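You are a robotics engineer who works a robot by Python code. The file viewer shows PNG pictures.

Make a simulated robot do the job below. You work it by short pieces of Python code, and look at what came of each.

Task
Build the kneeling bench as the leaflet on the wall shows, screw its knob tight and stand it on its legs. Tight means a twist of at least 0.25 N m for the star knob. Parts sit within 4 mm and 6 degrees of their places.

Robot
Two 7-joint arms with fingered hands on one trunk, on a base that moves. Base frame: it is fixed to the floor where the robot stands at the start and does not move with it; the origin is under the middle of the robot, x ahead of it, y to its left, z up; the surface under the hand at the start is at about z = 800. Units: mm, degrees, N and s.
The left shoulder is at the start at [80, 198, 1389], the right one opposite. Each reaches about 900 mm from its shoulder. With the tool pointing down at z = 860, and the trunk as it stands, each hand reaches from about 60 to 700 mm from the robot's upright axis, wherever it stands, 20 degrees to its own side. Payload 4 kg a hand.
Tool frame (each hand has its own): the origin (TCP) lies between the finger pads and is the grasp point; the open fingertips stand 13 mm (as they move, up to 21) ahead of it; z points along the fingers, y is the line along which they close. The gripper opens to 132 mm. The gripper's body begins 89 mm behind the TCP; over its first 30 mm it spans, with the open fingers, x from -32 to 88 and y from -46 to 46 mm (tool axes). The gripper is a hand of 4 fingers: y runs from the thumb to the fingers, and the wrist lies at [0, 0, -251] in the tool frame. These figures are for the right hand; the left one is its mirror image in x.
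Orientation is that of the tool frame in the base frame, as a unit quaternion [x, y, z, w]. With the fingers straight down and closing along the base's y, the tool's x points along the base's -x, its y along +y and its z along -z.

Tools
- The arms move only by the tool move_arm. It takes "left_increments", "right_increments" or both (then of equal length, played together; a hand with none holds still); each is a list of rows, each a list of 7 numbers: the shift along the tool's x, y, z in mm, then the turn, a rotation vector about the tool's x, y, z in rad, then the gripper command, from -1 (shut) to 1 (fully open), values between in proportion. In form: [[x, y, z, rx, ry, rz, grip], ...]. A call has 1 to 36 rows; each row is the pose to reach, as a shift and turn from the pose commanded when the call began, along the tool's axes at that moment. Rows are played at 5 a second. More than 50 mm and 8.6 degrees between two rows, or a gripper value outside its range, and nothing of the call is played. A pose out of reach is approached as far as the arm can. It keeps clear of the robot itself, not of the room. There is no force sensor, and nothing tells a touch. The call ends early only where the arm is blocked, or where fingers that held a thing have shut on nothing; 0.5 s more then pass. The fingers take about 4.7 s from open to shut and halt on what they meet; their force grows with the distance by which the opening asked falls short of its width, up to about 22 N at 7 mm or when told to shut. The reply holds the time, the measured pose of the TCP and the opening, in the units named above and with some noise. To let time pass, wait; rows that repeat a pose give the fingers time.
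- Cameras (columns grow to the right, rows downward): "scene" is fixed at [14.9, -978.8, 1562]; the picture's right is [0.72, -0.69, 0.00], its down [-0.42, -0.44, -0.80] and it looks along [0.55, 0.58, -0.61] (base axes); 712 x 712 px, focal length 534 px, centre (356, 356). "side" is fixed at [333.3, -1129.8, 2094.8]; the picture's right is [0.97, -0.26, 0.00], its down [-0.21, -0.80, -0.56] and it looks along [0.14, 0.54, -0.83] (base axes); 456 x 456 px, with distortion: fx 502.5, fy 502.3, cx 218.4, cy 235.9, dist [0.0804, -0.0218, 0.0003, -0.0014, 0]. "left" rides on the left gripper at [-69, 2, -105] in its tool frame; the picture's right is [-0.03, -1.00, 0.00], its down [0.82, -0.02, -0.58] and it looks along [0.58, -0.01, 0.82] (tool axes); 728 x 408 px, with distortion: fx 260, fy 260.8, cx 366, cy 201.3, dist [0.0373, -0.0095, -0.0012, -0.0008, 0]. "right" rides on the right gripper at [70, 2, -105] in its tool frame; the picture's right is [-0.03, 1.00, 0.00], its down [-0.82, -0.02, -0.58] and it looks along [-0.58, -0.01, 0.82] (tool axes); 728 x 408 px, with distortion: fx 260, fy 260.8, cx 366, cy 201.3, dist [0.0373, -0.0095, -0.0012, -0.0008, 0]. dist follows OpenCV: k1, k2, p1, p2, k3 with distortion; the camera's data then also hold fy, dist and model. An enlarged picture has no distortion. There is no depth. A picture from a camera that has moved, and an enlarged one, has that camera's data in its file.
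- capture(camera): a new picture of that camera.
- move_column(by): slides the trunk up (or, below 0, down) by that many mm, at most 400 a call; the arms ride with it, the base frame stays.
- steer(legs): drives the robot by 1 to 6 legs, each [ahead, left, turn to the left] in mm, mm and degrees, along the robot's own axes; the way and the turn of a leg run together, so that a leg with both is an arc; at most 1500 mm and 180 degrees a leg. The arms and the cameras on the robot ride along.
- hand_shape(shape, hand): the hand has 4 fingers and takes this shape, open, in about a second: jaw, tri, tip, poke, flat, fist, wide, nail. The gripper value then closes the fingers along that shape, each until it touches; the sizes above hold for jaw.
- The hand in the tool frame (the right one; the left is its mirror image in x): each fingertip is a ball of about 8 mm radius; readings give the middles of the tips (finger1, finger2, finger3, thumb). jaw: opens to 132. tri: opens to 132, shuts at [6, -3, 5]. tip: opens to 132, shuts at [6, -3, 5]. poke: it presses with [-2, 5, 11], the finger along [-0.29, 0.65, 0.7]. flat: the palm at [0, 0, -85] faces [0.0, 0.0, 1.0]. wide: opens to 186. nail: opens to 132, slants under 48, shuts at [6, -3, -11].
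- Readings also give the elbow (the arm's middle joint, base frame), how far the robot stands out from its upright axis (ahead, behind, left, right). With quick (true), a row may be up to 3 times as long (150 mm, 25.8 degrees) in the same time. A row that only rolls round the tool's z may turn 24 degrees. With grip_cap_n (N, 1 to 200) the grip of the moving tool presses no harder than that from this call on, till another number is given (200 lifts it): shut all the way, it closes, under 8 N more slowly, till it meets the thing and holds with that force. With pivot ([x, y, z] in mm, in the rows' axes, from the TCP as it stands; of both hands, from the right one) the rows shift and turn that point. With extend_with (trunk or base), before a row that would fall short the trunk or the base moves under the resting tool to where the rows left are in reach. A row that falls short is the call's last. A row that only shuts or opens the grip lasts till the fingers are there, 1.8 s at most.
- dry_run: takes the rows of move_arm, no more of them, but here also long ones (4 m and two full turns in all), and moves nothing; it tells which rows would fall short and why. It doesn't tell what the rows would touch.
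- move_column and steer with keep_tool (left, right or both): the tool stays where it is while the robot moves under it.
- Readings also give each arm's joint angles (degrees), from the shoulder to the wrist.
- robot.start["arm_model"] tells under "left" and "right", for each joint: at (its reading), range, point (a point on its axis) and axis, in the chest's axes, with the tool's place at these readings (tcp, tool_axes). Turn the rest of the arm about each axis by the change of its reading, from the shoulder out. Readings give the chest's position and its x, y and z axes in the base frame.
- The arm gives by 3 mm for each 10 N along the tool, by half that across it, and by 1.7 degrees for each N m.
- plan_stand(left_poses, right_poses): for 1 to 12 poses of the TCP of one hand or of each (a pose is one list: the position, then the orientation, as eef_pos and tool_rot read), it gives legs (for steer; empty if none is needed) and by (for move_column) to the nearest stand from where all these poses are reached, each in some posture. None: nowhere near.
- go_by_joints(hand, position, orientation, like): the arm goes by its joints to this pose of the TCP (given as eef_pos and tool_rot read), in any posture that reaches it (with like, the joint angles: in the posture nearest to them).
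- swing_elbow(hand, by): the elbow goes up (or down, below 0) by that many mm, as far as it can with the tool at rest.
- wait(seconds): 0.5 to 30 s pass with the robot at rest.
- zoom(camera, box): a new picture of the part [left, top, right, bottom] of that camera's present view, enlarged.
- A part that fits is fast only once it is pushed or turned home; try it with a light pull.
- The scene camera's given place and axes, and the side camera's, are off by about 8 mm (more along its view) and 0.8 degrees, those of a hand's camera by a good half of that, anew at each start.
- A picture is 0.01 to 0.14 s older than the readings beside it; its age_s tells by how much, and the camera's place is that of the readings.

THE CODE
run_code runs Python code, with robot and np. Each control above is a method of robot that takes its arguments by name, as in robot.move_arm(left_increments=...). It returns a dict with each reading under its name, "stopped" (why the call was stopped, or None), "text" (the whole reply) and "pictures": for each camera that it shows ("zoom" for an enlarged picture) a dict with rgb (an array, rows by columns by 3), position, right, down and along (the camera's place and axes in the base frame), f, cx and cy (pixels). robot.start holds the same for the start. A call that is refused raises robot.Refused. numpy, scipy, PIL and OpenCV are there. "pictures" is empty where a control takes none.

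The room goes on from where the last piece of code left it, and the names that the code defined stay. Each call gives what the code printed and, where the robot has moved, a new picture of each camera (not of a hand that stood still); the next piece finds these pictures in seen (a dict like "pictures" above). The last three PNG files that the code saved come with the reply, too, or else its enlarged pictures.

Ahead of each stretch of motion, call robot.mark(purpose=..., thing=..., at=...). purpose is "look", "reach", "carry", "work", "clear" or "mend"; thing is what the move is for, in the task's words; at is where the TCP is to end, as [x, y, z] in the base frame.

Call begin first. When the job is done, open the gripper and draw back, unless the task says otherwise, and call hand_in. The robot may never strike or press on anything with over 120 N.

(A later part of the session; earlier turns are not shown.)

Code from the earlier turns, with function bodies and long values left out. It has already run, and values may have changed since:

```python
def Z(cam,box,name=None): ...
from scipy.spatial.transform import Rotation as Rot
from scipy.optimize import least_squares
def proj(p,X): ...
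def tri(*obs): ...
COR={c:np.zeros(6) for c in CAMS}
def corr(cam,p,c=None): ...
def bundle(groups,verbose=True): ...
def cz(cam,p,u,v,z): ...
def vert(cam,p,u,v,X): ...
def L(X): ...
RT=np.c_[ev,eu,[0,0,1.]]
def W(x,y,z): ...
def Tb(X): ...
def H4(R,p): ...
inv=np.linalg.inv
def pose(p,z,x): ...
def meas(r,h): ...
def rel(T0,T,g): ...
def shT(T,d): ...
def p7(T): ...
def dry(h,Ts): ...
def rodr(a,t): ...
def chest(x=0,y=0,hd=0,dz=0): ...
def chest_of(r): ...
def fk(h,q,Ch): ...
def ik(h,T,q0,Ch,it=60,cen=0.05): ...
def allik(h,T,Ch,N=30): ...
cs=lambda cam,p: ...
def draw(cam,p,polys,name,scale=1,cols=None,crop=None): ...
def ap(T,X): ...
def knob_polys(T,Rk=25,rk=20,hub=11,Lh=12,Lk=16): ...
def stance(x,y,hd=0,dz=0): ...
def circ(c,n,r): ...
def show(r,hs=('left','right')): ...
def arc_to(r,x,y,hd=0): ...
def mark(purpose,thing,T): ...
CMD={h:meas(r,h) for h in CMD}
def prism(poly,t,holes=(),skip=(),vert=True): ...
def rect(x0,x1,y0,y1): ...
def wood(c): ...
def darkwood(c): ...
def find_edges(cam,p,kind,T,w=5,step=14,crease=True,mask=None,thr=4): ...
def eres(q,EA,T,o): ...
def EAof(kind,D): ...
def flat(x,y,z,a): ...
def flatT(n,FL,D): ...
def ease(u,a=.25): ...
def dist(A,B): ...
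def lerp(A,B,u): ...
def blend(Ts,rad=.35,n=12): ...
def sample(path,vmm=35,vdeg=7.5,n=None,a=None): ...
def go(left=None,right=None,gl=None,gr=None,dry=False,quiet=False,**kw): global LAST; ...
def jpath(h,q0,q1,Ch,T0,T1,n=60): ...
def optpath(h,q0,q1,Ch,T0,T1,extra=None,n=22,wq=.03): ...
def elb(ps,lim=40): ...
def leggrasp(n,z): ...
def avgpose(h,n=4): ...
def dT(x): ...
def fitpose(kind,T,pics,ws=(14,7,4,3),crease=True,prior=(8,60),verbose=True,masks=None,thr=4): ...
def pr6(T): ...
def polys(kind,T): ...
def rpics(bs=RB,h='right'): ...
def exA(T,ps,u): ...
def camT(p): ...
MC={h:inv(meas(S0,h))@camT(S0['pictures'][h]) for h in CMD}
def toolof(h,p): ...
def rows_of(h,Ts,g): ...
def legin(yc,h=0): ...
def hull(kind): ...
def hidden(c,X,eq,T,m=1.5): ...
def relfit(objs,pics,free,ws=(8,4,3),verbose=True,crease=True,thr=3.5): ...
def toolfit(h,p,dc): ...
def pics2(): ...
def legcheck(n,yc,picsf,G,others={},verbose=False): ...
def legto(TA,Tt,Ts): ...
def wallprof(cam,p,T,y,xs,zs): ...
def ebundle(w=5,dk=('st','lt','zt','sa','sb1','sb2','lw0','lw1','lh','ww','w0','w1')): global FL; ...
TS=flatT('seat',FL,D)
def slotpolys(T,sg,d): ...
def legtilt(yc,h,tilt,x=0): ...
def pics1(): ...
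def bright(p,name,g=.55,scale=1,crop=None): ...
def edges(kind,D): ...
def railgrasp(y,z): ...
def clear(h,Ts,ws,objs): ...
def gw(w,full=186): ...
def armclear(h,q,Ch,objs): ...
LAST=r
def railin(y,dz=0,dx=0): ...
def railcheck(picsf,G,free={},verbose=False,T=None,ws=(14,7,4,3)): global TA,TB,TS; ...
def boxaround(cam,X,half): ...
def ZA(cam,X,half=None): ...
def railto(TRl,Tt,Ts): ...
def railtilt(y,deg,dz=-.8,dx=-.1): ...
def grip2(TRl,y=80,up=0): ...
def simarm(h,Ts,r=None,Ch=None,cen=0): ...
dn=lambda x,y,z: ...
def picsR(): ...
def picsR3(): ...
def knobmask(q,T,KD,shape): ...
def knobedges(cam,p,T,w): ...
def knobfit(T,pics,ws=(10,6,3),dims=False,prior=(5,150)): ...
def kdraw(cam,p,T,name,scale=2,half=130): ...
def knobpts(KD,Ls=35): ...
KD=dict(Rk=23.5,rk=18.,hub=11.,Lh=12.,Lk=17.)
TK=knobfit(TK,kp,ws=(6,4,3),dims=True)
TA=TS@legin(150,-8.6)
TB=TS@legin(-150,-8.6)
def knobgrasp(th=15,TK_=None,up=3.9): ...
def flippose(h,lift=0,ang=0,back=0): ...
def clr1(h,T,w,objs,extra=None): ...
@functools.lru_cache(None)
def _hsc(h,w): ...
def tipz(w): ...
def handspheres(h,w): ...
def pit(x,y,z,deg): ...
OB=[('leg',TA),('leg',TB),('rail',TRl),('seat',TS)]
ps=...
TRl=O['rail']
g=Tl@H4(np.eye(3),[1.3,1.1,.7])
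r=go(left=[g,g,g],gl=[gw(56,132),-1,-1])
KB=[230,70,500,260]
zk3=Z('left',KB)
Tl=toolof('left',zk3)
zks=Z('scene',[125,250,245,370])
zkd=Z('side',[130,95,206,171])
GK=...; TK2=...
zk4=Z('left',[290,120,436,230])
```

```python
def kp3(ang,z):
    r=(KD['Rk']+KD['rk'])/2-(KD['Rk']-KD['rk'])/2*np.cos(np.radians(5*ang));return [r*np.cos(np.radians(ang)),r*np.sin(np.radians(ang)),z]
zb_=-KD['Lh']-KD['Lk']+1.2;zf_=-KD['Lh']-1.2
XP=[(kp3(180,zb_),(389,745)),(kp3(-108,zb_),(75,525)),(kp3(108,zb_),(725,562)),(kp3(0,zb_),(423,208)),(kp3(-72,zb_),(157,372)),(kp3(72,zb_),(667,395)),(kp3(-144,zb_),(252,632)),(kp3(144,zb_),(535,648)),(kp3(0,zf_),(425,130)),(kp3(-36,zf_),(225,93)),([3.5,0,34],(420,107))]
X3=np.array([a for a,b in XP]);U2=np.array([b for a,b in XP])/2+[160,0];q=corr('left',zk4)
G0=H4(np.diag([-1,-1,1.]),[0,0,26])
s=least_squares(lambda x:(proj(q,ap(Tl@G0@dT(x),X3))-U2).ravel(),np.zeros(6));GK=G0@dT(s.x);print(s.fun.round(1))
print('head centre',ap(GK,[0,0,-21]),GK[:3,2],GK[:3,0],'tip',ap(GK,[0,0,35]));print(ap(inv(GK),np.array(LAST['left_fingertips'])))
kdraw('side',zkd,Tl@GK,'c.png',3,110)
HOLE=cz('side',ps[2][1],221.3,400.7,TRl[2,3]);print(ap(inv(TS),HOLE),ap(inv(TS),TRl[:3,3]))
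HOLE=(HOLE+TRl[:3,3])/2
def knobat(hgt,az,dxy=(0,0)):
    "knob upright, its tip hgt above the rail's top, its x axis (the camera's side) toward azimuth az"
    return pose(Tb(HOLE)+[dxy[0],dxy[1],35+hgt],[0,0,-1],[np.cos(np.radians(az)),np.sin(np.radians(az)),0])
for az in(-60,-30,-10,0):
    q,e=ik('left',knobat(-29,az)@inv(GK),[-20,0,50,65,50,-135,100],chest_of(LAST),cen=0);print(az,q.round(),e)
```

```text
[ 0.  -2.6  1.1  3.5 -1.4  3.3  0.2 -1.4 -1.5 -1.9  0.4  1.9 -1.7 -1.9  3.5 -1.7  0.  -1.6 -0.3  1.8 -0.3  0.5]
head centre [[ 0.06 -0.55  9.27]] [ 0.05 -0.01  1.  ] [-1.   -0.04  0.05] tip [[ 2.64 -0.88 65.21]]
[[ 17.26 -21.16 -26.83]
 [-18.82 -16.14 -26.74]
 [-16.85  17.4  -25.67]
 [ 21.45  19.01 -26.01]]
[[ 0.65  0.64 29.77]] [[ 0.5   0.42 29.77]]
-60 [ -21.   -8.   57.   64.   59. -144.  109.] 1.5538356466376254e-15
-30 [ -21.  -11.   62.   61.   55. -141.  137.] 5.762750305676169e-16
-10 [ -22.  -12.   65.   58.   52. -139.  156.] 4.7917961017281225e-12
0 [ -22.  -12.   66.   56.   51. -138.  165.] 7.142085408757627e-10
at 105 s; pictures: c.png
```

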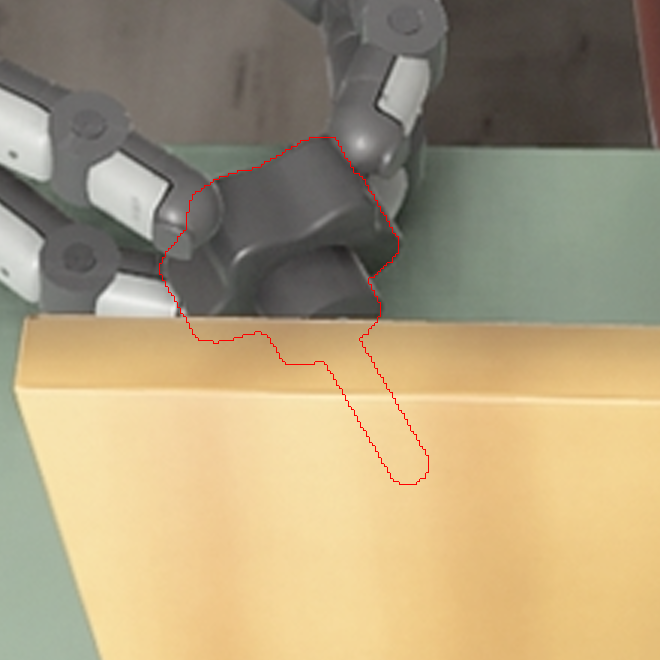

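```python
AZ=-22
preK=knobat(9,AZ)@inv(GK);c=CMD['left']
w1=shT(c,[0,0,70]);w2=lerp(c,preK,.36);w2[:3,3]=W(-42,235,1055);w3=lerp(c,preK,.62);w3[:3,3]=W(-8,25,1058)
way=blend([c,w1,w2,w3,shT(preK,[0,0,35]),preK],[(.6,.4),(.4,.3),(.35,.5),(.4,.7)])
pl=sample(way,32,6.5)
KS=np.c_[ap(GK,[[0,0,z] for z in(33,20,8,-6,-21)]),[4,4,4,12,24]]
cl=np.array([clr1('left',T,27,OB,KS) for T in pl]);t=go(left=pl+[knobat(-36,AZ)@inv(GK)],dry=True)
print(len(pl),t);print(np.c_[simarm('left',pl),cl].round()[::2])
if t.startswith('every') and cl[:,:2].min()>18:
    mark('carry','star knob',knobat(-30,AZ)@inv(GK))
    r=go(left=pl);print(np.array(r['left_fingertips']))
    zk5=Z('left',[290,120,436,230]);bright(zk5,'a.png',.6,2,crop=(160,0,570,409))
    zkd=ZA('side',HOLE+[0,0,30])[1];kdraw('side',zkd,toolof('left',zk5)@GK,'b.png',4,90)
    zk6=Z('left',[250,60,480,230]);bright(zk6,'c.png',.6)
```

```text
22 every row is in reach
[[  63.   16.   10.   50.  130. -153.   41.    0.  234.  423.  129.  429.  102.   77.]
 [  62.    8.   21.   56.  141. -161.   58.    0.  233.  414.  127.  427.  100.   75.]
 [  60.   -4.   35.   70.  142. -161.   74.    0.  225.  402.  106.  406.   81.   85.]
 [  54.  -14.   45.   84.  136. -157.   89.    0.  210.  395.   76.  376.  113.  129.]
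 [  45.  -20.   56.   93.  129. -158.  105.    0.  195.  387.   39.  339.  137.  167.]
 [  31.  -24.   61.  100.  117. -157.  118.    0.  176.  372.   21.  285.  151.  182.]
 [  15.  -24.   61.  104.  103. -155.  128.    0.  157.  340.   38.  220.  148.  179.]
 [  -2.  -21.   65.   99.   91. -157.  142.    0.  142.  294.   50.  155.  138.  168.]
 [ -15.  -17.   69.   84.   82. -162.  155.    0.  133.  252.   61.  112.  101.  131.]
 [ -20.  -12.   71.   67.   75. -163.  161.    0.  124.  218.   73.   91.   55.   85.]
 [ -22.   -7.   61.   66.   70. -160.  161.    0.  106.  187.   81.   84.   12.   42.]]
at 105 s; pictures: scene, side
```

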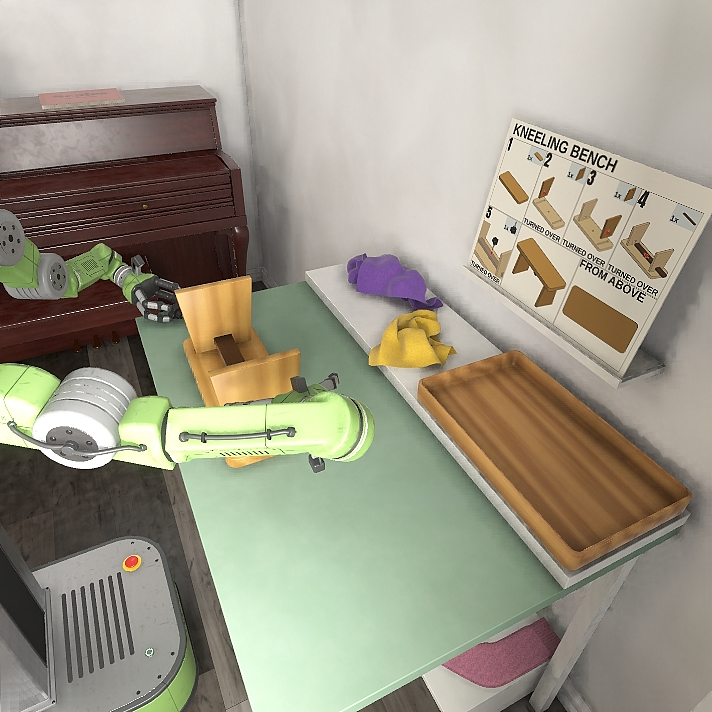

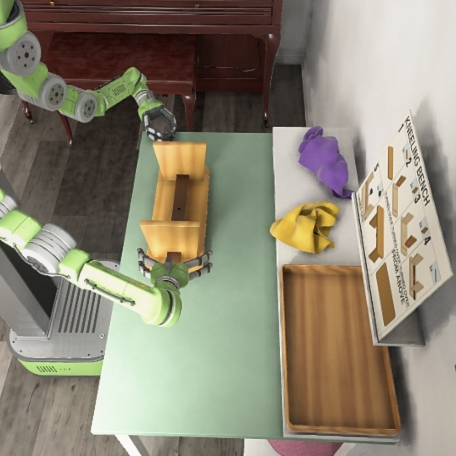

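```python
AZ=-32
preK=knobat(9,AZ)@inv(GK);c=CMD['left']
w1=shT(c,[0,0,70]);w2=lerp(c,preK,.33);w2[:3,3]=W(-42,255,1072);w3=lerp(c,preK,.58);w3[:3,3]=W(-8,25,1066)
way=blend([c,w1,w2,w3,shT(preK,[0,0,35]),preK],[(.6,.4),(.4,.3),(.35,.5),(.4,.7)])
pl=sample(way,30,6.5)
cl=np.array([clr1('left',T,27,OB,KS) for T in pl]);t=go(left=pl+[knobat(-36,AZ)@inv(GK)],dry=True)
print(len(pl),t,cl.min(0))
if t.startswith('every') and cl[:,:2].min()>18:
    mark('carry','star knob',knobat(-30,AZ)@inv(GK))
    r=go(left=pl);print(np.array(r['left_fingertips']))
    zk5=Z('left',[290,120,436,230]);bright(zk5,'a.png',.6,2,crop=(160,0,570,409))
    zkd=ZA('side',HOLE+[0,0,30])[1];kdraw('side',zkd,toolof('left',zk5)@GK,'b.png',4,90)
    zk6=Z('left',[250,60,480,230]);bright(zk6,'c.png',.6)
```

```text
24 every row is in reach [34.18 84.55  6.56 36.77]
t 111.3 stopped None base [-16.2, -70.5, -17.1] chest z 1302.7
  left [  1.13  -1.6  929.  ] err tool [-0.78  0.48 -2.09] [-0.05 -0.2  -0.16] w 27.6 q [ -21.  -10.   65.   63.   64. -153.  144.]
[[-18.2  19.9   3.8]
 [ 17.9  15.1   3.8]
 [ 17.3 -17.3   3.7]
 [-18.7 -20.    4.4]]
at 111 s; pictures: scene, left, side, a.png, b.png, c.png
```

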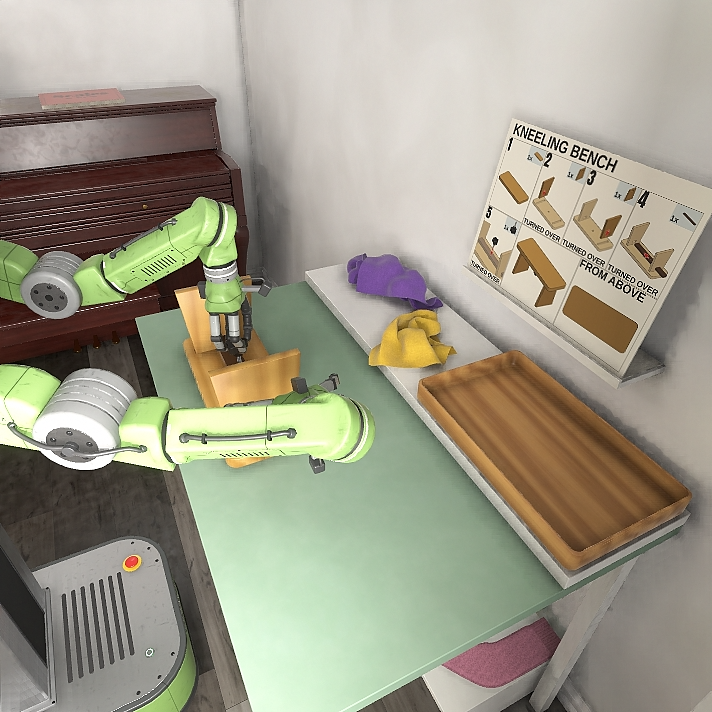

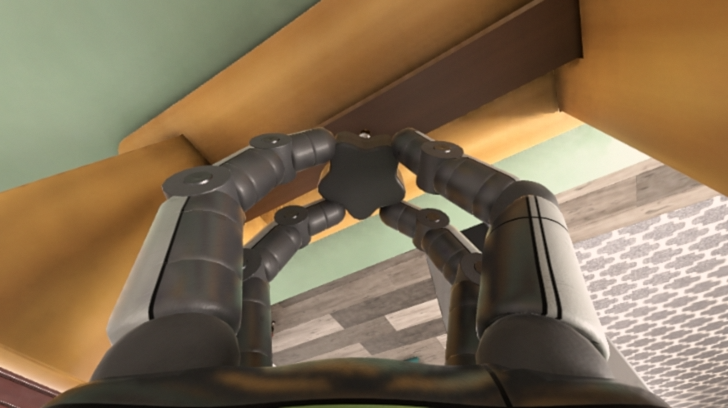

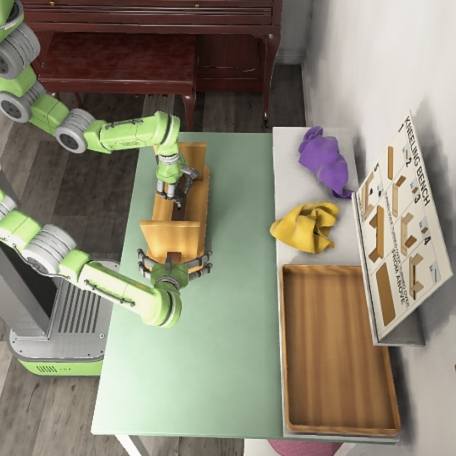

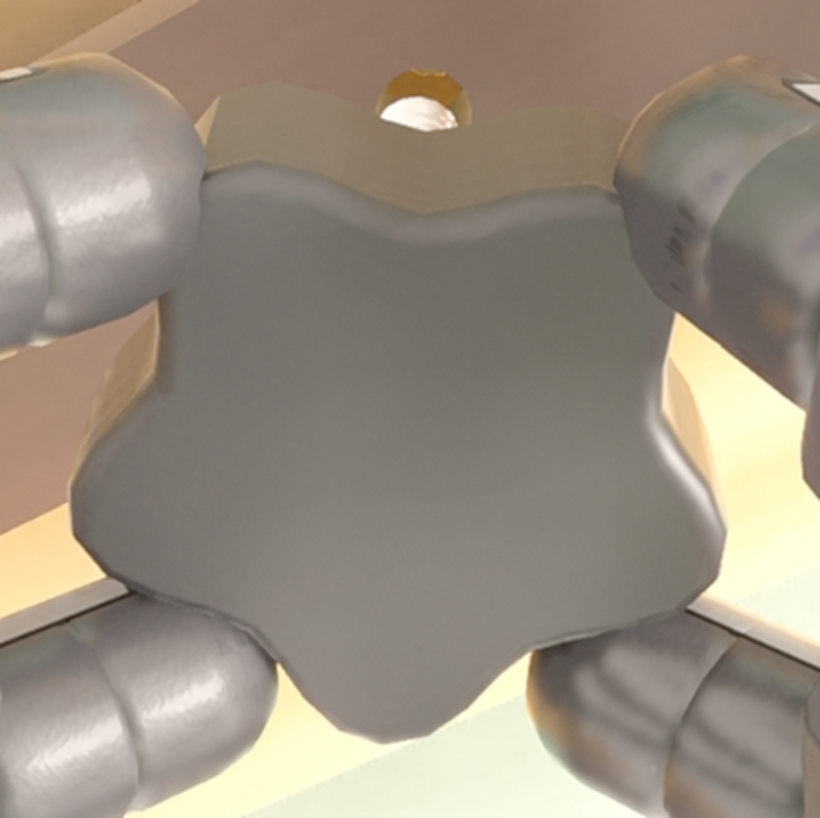

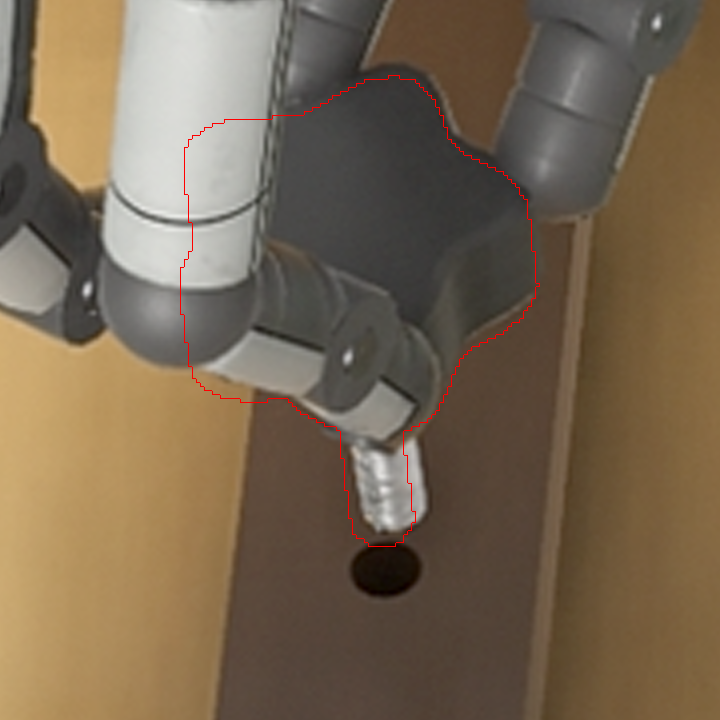

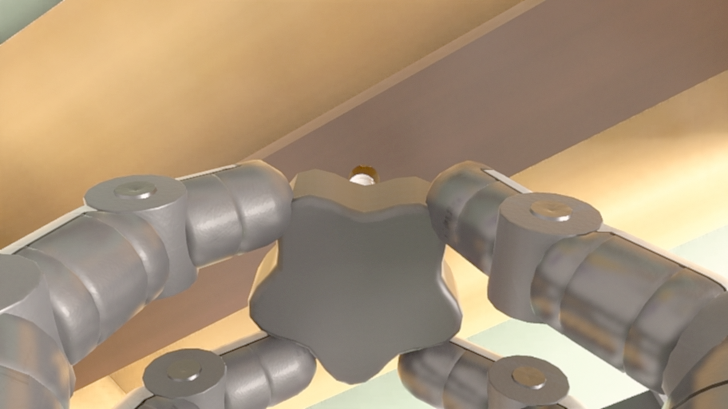

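```python
def uncrop(cam,p,T,scale,half,x,y):
    u=(proj(corr(cam,p),T[:3,3])[0]*scale).astype(int)-half*scale;return (u+[x,y])/scale
Tl=toolof('left',zk5);Tk=Tl@GK
def shifted(cam,p,X,uv):
    q=corr(cam,p);d=np.array(uv)-proj(q,X)[0];q['cx']+=d[0];q['cy']+=d[1];print(cam,'shift',d);return q
qs_=shifted('side',zkd,HOLE,uncrop('side',zkd,Tk,4,90,386,569));ql_=shifted('left',zk5,HOLE,np.array([423.5,111])/2+[160,0])
X,e=tri((qs_,*uncrop('side',zkd,Tk,4,90,395,506)),(ql_,*(np.array([419,137])/2+[160,0])));print('ring 2 mm above the tip',(X-HOLE)@RT,e,'model',(ap(Tk,[0,0,33])[0]-HOLE)@RT)
zks=ZA('scene',HOLE+[0,0,40])[1];kdraw('scene',zks,Tk,'a.png',3,120)
```

```text
side shift [ 0.44 -0.12]
left shift [ 1.6  -3.55]
ring 2 mm above the tip [ 2.33 -0.93 14.73] [0.1, 0.1] model [ 0.68 -0.13 10.85]
at 111 s; pictures: a.png
```

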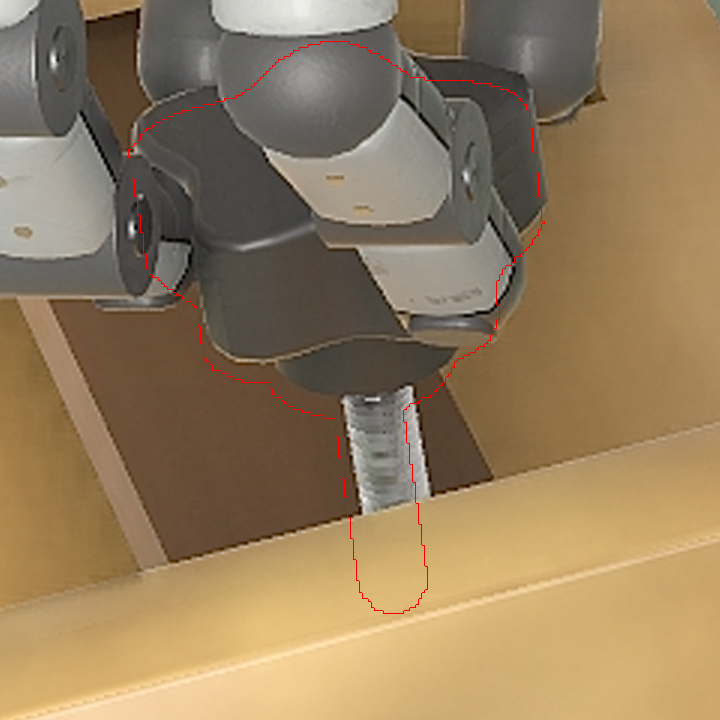

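```python
OBJ=lambda:{'seat':('seat',TS),'A':('leg',TA),'B':('leg',TB),'rail':('rail',TRl)}
lp=[('left',Z('left',b)) for b in([60,0,400,200],[340,0,680,200])]
O,dc=relfit(OBJ(),lp,{},ws=(8,4,3));Tl=toolfit('left',zk5,dc);ql=corr('left',zk5,COR['left']+dc['left']);print('hole resid',proj(ql,HOLE)[0]-(np.array([423.5,111])/2+[160,0]),pr6(inv(CMD['left'])@Tl))
d=np.array([423.5,111])/2+[160,0]-proj(ql,HOLE)[0];ql['cx']+=d[0];ql['cy']+=d[1]
U2=np.array([(386,743),(71,524),(722,565),(423,212),(155,372),(664,397),(249,632),(533,650),(425,133),(222,95),(419,137)])/2+[160,0];X3[-1]=[0,0,33]
qsc=corr('scene',zks);sl=[uncrop('scene',zks,Tk,3,120,*u) for u in[(378.5,395),(398,505)]];sd_=[uncrop('side',zkd,Tk,4,90,*u) for u in[(386.5,445),(394,500)]]
def lined(q,T,pts):
    a,b=proj(q,ap(T,[[0,0,0],[0,0,35]]));n=np.array([-(b-a)[1],(b-a)[0]])/np.linalg.norm(b-a);return [(u-a)@n for u in pts]
def res(x):
    T=Tk@dT(x);R=np.array(knobpts(KD))
    return np.r_[(proj(ql,ap(T,X3))-U2).ravel()*np.r_[[.4]*20,1,1],np.array(lined(qsc,T,sl))*2,np.array(lined(qs_,T,sd_))*3,
      (proj(qs_,ap(T,np.r_[R[7],R[8]]))[:,1].max()-uncrop('side',zkd,Tk,4,90,395,533)[1])*3,(proj(qsc,ap(T,R[5]))[:,1].max()-uncrop('scene',zks,Tk,3,120,350,395)[1])*2]
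s=least_squares(res,np.zeros(6));TKh=Tk@dT(s.x);print(s.fun.round(1))
GK=inv(Tl)@TKh
print('tip',(ap(TKh,[0,0,35])[0]-HOLE)@RT,'axis',TKh[:3,2]@RT,'in tool: head',ap(GK,[0,0,-21]),GK[:3,2])
kdraw('scene',zks,TKh,'a.png',3,120);kdraw('side',zkd,TKh,'b.png',4,90)
```

```text
[('left', 'seat', 39, 0.04), ('left', 'A', 21, 0.29), ('left', 'rail', 24, 0.3), ('left', 'seat', 18, 0.05), ('left', 'B', 23, 0.13), ('left', 'rail', 68, 0.15)]
   d left [-0.01  1.39 -1.78] [ 0.15 -0.06 -0.05]
hole resid [-0.22  1.44] [-0.63  0.35 -1.93 -0.11 -0.29  0.03]
[-0.  -0.6  0.2  1.7  0.   1.4 -0.1 -0.8 -1.1 -0.4  0.9  1.1 -0.8 -0.6  1.5 -0.8 -0.1 -1.9 -0.1 -0.6 -1.3 -1.9 -0.9 -1.1 -1.1  0.1  0.5 -1.1]
tip [ 2.45 -0.74 12.19] axis [ 0.02 -0.01 -1.  ] in tool: head [[-0.39 -0.4   8.08]] [ 0.02 -0.01  1.  ]
at 111 s; pictures: a.png, b.png
```

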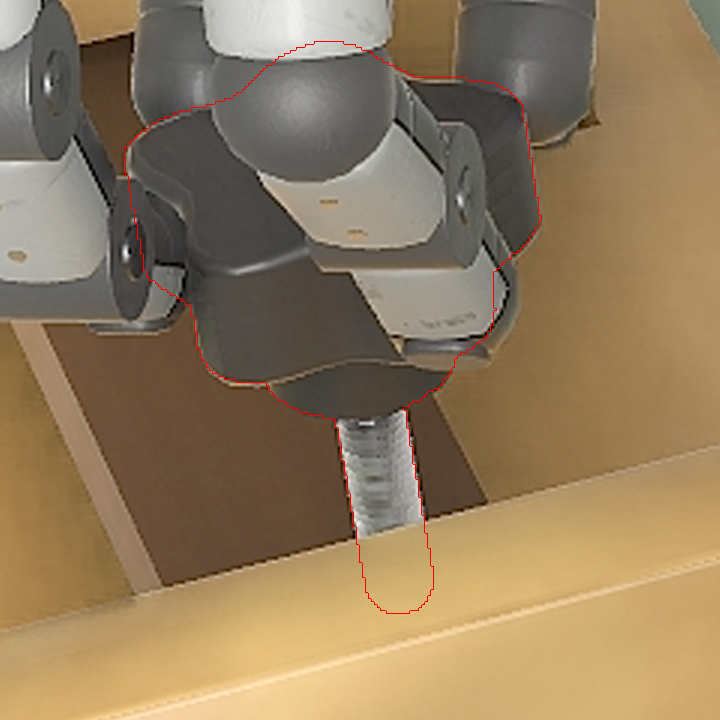

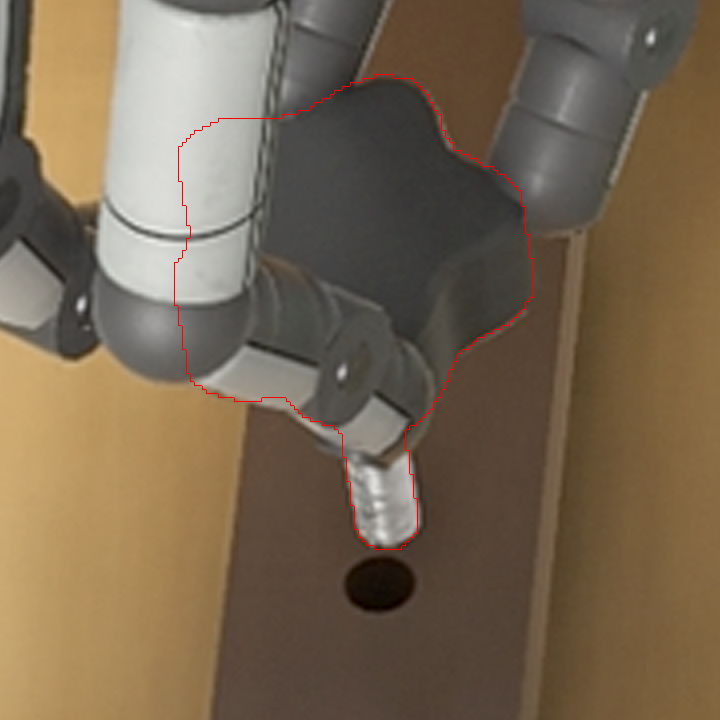

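```python
CMD['left']=Tl;Gi=inv(GK)
r=go(left=sample([Tl,knobat(5,AZ)@Gi,knobat(1.5,AZ)@Gi],5))
def leftfit(verbose=False):
    lp=[('left',Z('left',b)) for b in([60,0,400,200],[340,0,680,200])]
    O,dc=relfit(OBJ(),lp,{},ws=(8,4,3),verbose=verbose);Tl=toolfit('left',lp[0][1],dc);T=Tl@GK
    print('tip',(ap(T,[0,0,35])[0]-HOLE)@RT,'axis',T[:3,2]@RT,'tool-cmd',pr6(inv(CMD['left'])@Tl));return Tl
def kshow(T):
    zk5=Z('left',[290,120,436,230]);bright(zk5,'a.png',.6,2,crop=(160,0,570,409))
    kdraw('side',ZA('side',HOLE+[0,0,30])[1],T,'b.png',4,90);kdraw('scene',ZA('scene',HOLE+[0,0,40])[1],T,'c.png',3,120)
Tl=leftfit();kshow(Tl@GK)
```

```text
t 112.6 stopped None base [-16.2, -70.5, -17.1] chest z 1306.7
  left [ -0.51  -0.77 916.4 ] err tool [0.96 0.51 1.75] [ 0.21  0.21 -0.28] w 27.6 q [ -21.  -10.   66.   59.   61. -149.  141.]
tip [-0.47  1.05 -0.01] axis [-0. -0. -1.] tool-cmd [ 0.83  1.01  1.5   0.3   0.13 -0.15]
at 113 s; pictures: scene, left, side, a.png, b.png, c.png
```

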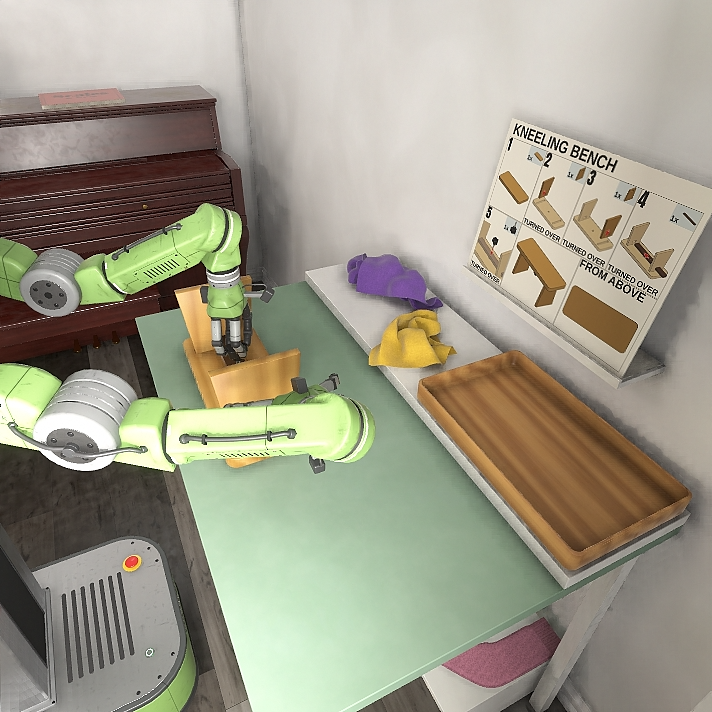

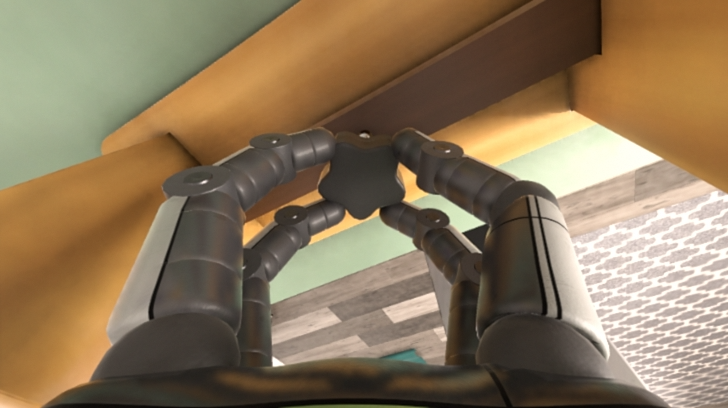

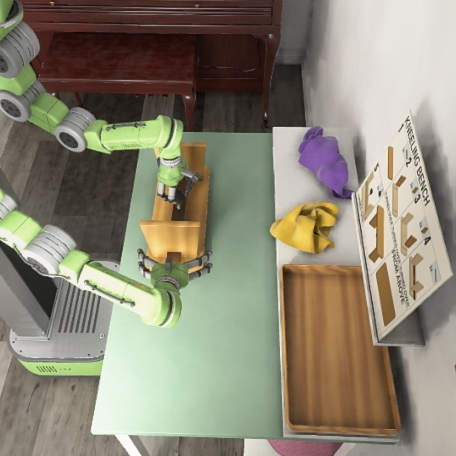

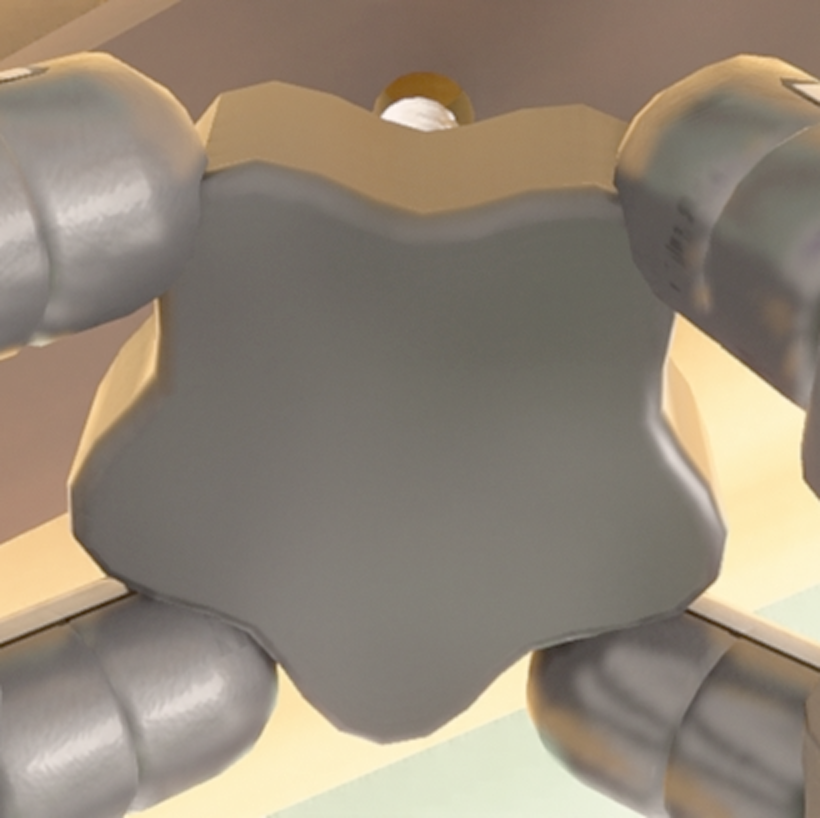

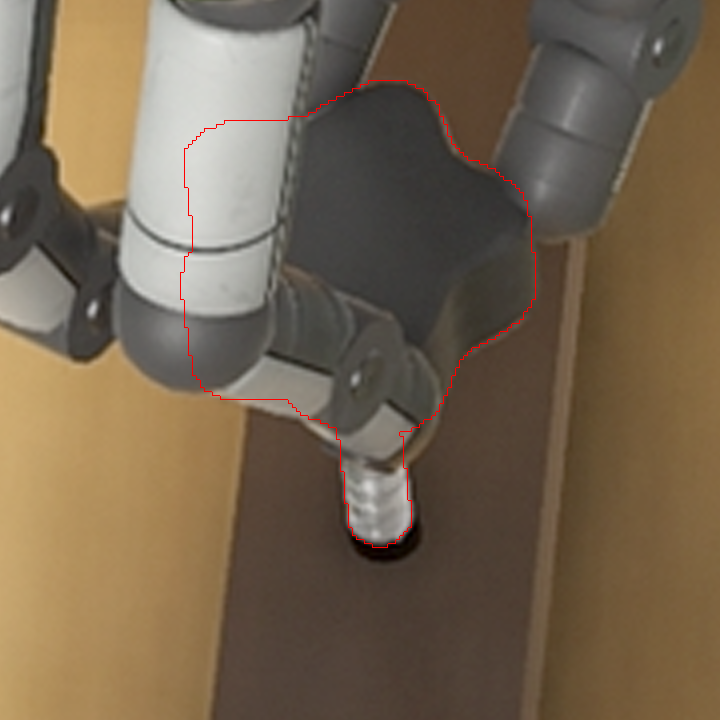

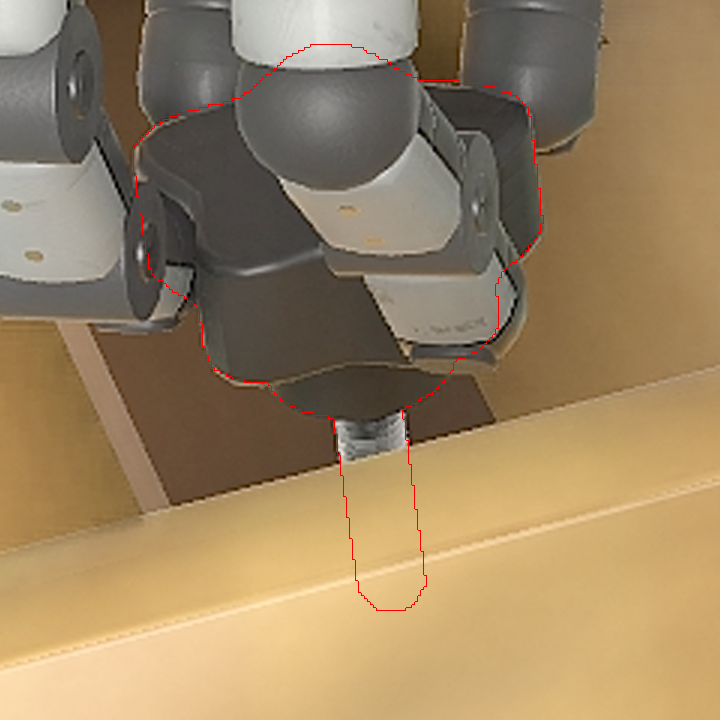

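```python
CMD['left']=Tl
r=go(left=[knobat(h,AZ,(.1,.1))@Gi for h in(-.7,-2,-3.8,-5.5)])
Tl=leftfit()
if (ap(Tl@GK,[0,0,35])[0]-HOLE)[2]<-3:
    CMD['left']=lerp(CMD['left'],Tl,.4)
    r=go(left=[knobat(h,AZ,(-.3*k,-.2*k))@Gi for h,k in[(-8.5,0),(-14,.3),(-20,.6),(-25,1),(-28,1),(-30,1),(-31.5,1)]])
    Tl=leftfit()
kshow(Tl@GK)
```

```text
t 113.9 stopped None base [-16.2, -70.5, -17.1] chest z 1306.7
  left [  0.7   -0.27 909.3 ] err tool [0.21 1.4  1.88] [ 0.21  0.21 -0.02] w 27.6 q [ -21.  -10.   64.   59.   60. -147.  140.]
tip [-0.34 -0.78 -6.17] axis [-0. -0. -1.] tool-cmd [-0.18 -0.71  0.67  0.25  0.13 -0.13]
t 115.8 stopped None base [-16.2, -70.6, -17.1] chest z 1305.6
  left [  0.06  -1.85 886.3 ] err tool [-0.29  0.19 -1.12] [-0.28 -0.33 -0.27] w 27.7 q [ -21.  -10.   59.   62.   55. -142.  136.]
tip [  1.6    0.   -38.28] axis [-0. -0. -1.] tool-cmd [-1.34  1.2   6.83  0.11 -0.04 -0.12]
at 116 s; pictures: scene, left, side, a.png, b.png, c.png
```

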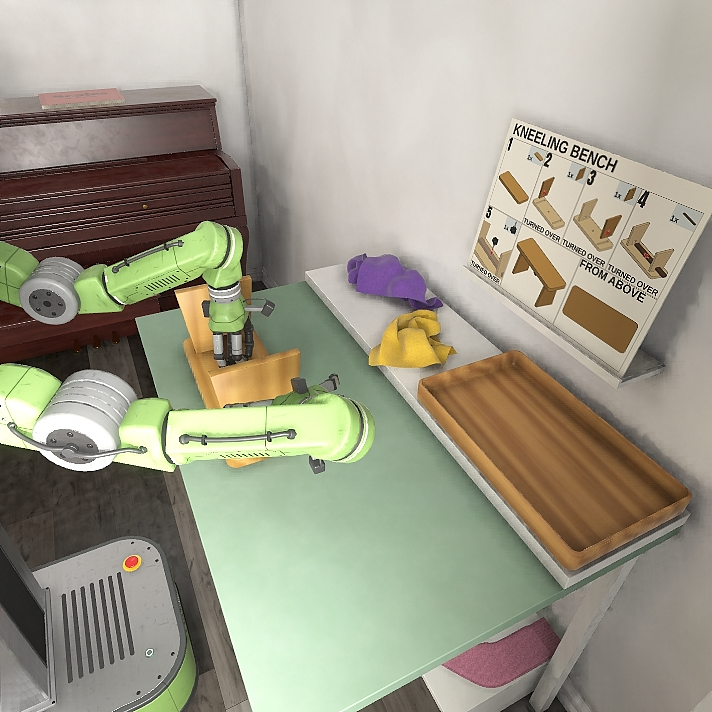

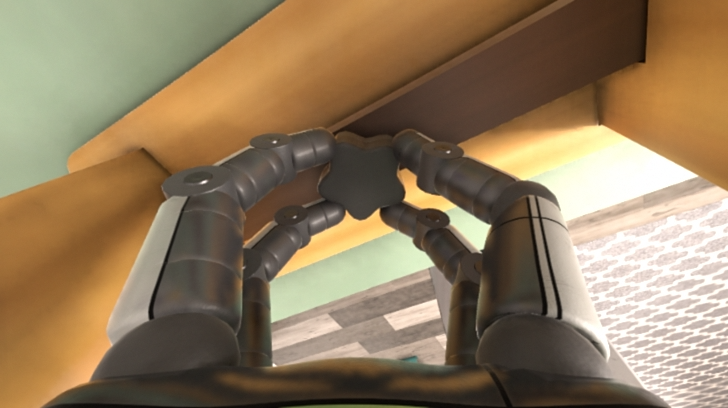

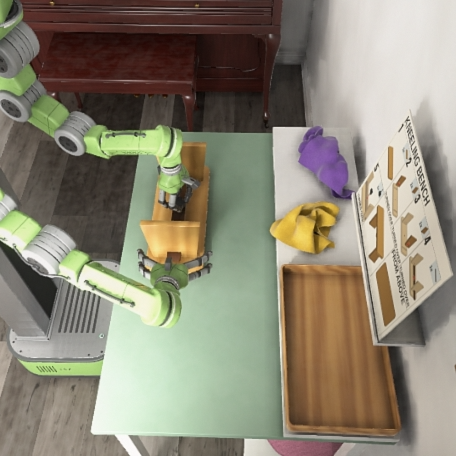

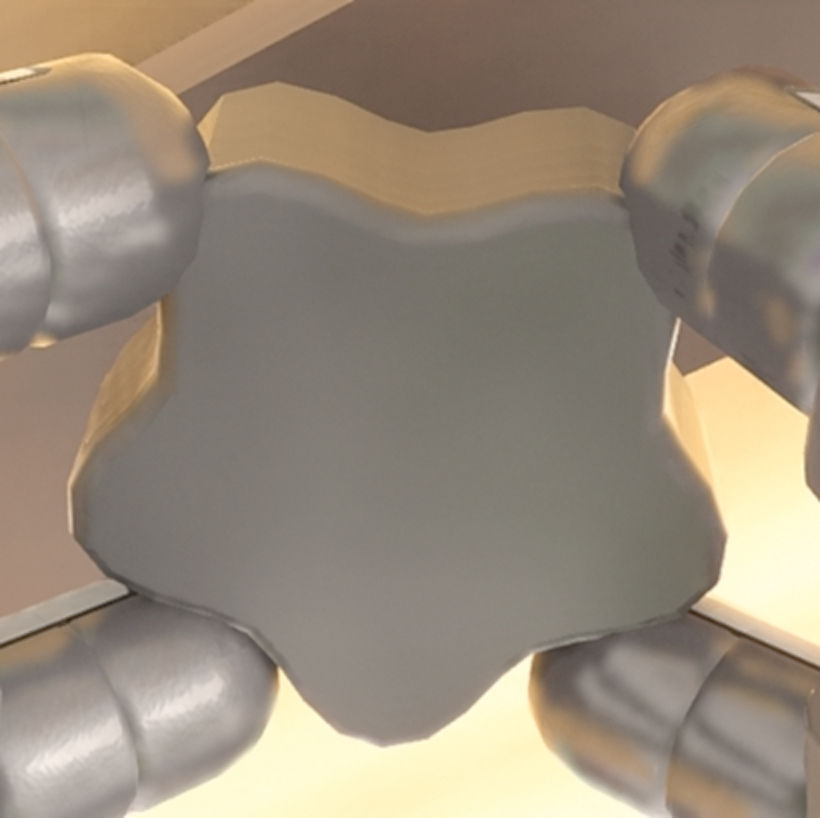

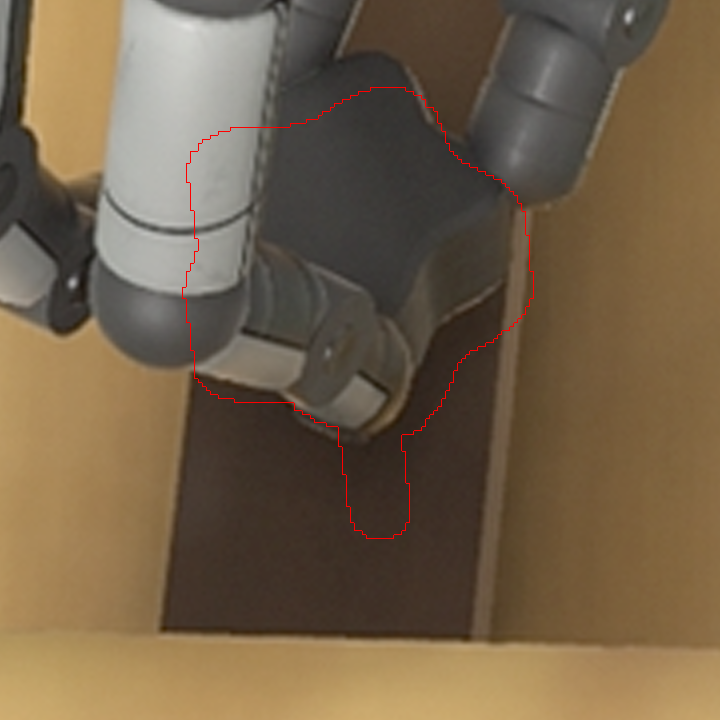

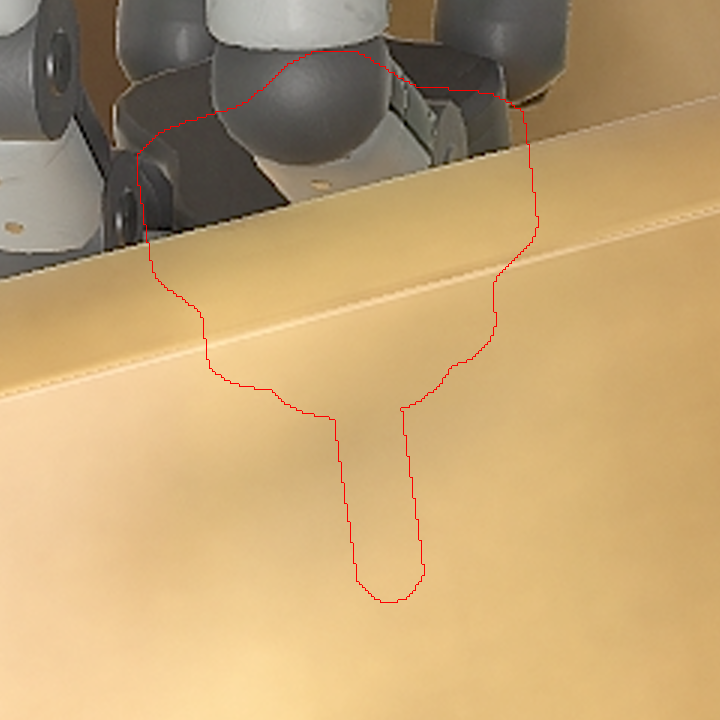

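```python
COR0L=COR['left'].copy()
Gc=lambda c:MC['left']@H4(Rot.from_rotvec(c[3:]).as_matrix(),c[:3])
COR['left']=COR0L+np.r_[0,1.0,-1.8,np.radians([.12,0,0])]
GK=Gc(COR['left'])@inv(Gc(COR0L))@GK
def leftfit(verbose=False,ws=(4,3,3)):
    lp=[('left',Z('left',b)) for b in([60,0,400,200],[340,0,680,200])]
    O,dc=relfit(OBJ(),lp,{},ws=ws,verbose=verbose);Tl=toolfit('left',lp[0][1],dc);T=Tl@GK
    print('tip',(ap(T,[0,0,35])[0]-HOLE)@RT,'axis',T[:3,2]@RT,'tool-cmd',pr6(inv(CMD['left'])@Tl),'by reading',(ap(toolof('left',lp[0][1])@GK,[0,0,35])[0]-HOLE)@RT);return Tl
Tl=leftfit(True);kshow(Tl@GK);print(ap(GK,[[0,0,-21],[0,0,35]]))
```

```text
[('left', 'rail', 8, 0.82)]
   d left [-0.08 -0.17 -0.01] [ 0.03 -0.01  0.05]
tip [  2.47  -1.19 -29.51] axis [ 0.  0. -1.] tool-cmd [-2.31  0.36 -0.01 -0.13 -0.05 -0.05] by reading [  2.23  -1.16 -29.39]
[[-0.86 -0.39  6.17]
 [ 0.39 -0.74 62.15]]
at 116 s; pictures: a.png, b.png, c.png
```

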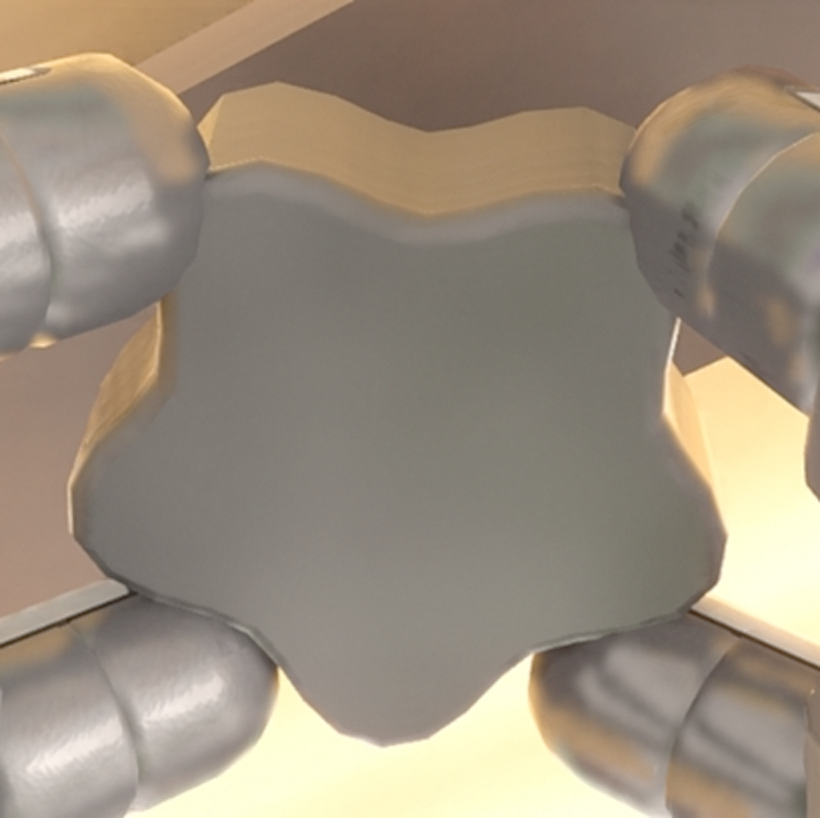

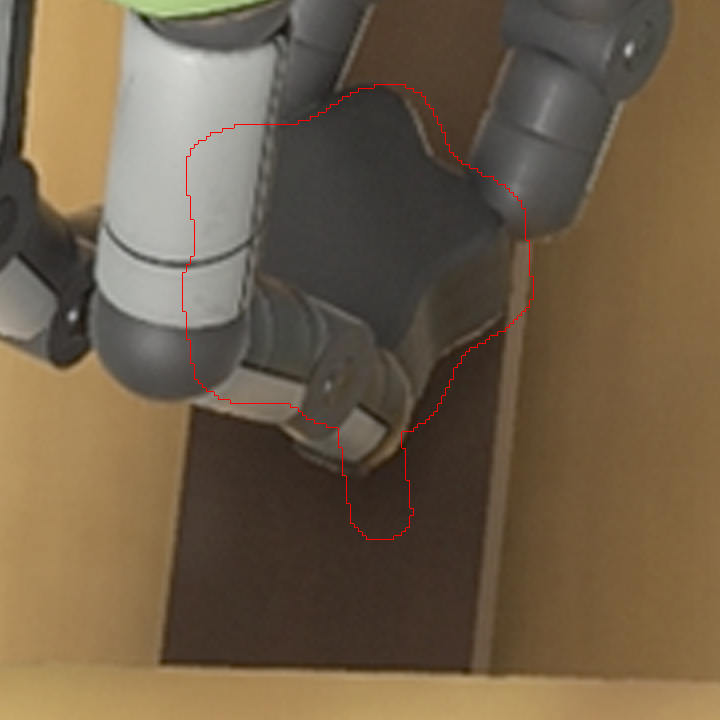

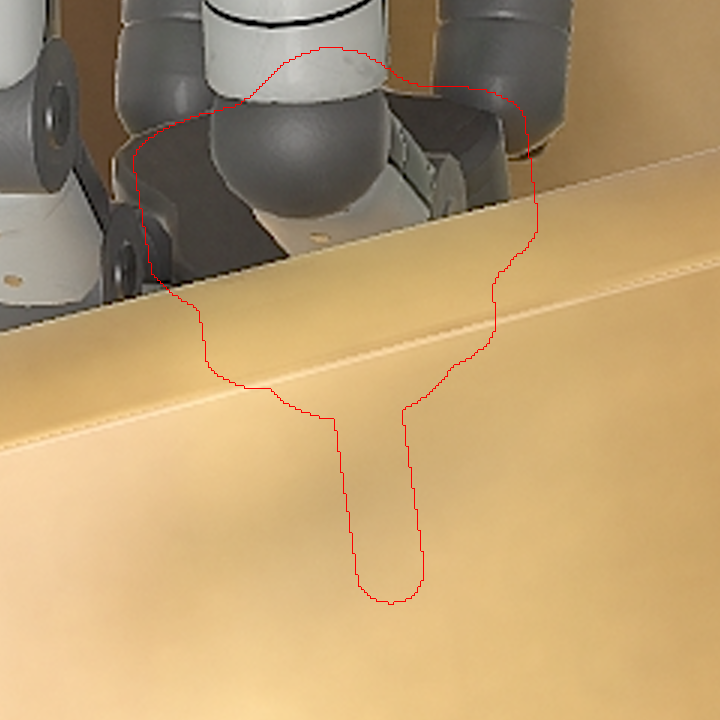

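```python
def repose(h,p,T):
    C_=T@MC[h];q=dict(p);q['position']=C_[:3,3];q['right'],q['down'],q['along']=C_[:3,:3].T;return q
def leftfit(T0,verbose=False,ws=(7,5,3,3)):
    lp=[('left',repose('left',Z('left',b),T0)) for b in([60,0,400,200],[340,0,680,200])]
    O,dc=relfit(OBJ(),lp,{},ws=ws,verbose=verbose);Tl=toolfit('left',lp[0][1],dc);T=Tl@GK
    print('tip',(ap(T,[0,0,35])[0]-HOLE)@RT,'axis',T[:3,2]@RT,'tool-cmd',pr6(inv(CMD['left'])@Tl));return Tl
Tl=leftfit(shT(CMD['left'],[0,0,-1]),True);kshow(Tl@GK)
```

```text
[('left', 'seat', 43, 0.04), ('left', 'A', 15, 0.41), ('left', 'rail', 18, 0.22), ('left', 'seat', 18, 0.1), ('left', 'B', 15, 0.15), ('left', 'rail', 74, 0.16)]
   d left [ 0.64  1.45 -0.57] [ 0.28 -0.06 -0.21]
tip [ -0.01  -0.7  -29.6 ] axis [ 0.01 -0.   -1.  ] tool-cmd [ 0.34 -0.48  0.02 -0.18 -0.27 -0.13]
at 116 s; pictures: a.png, b.png, c.png
```

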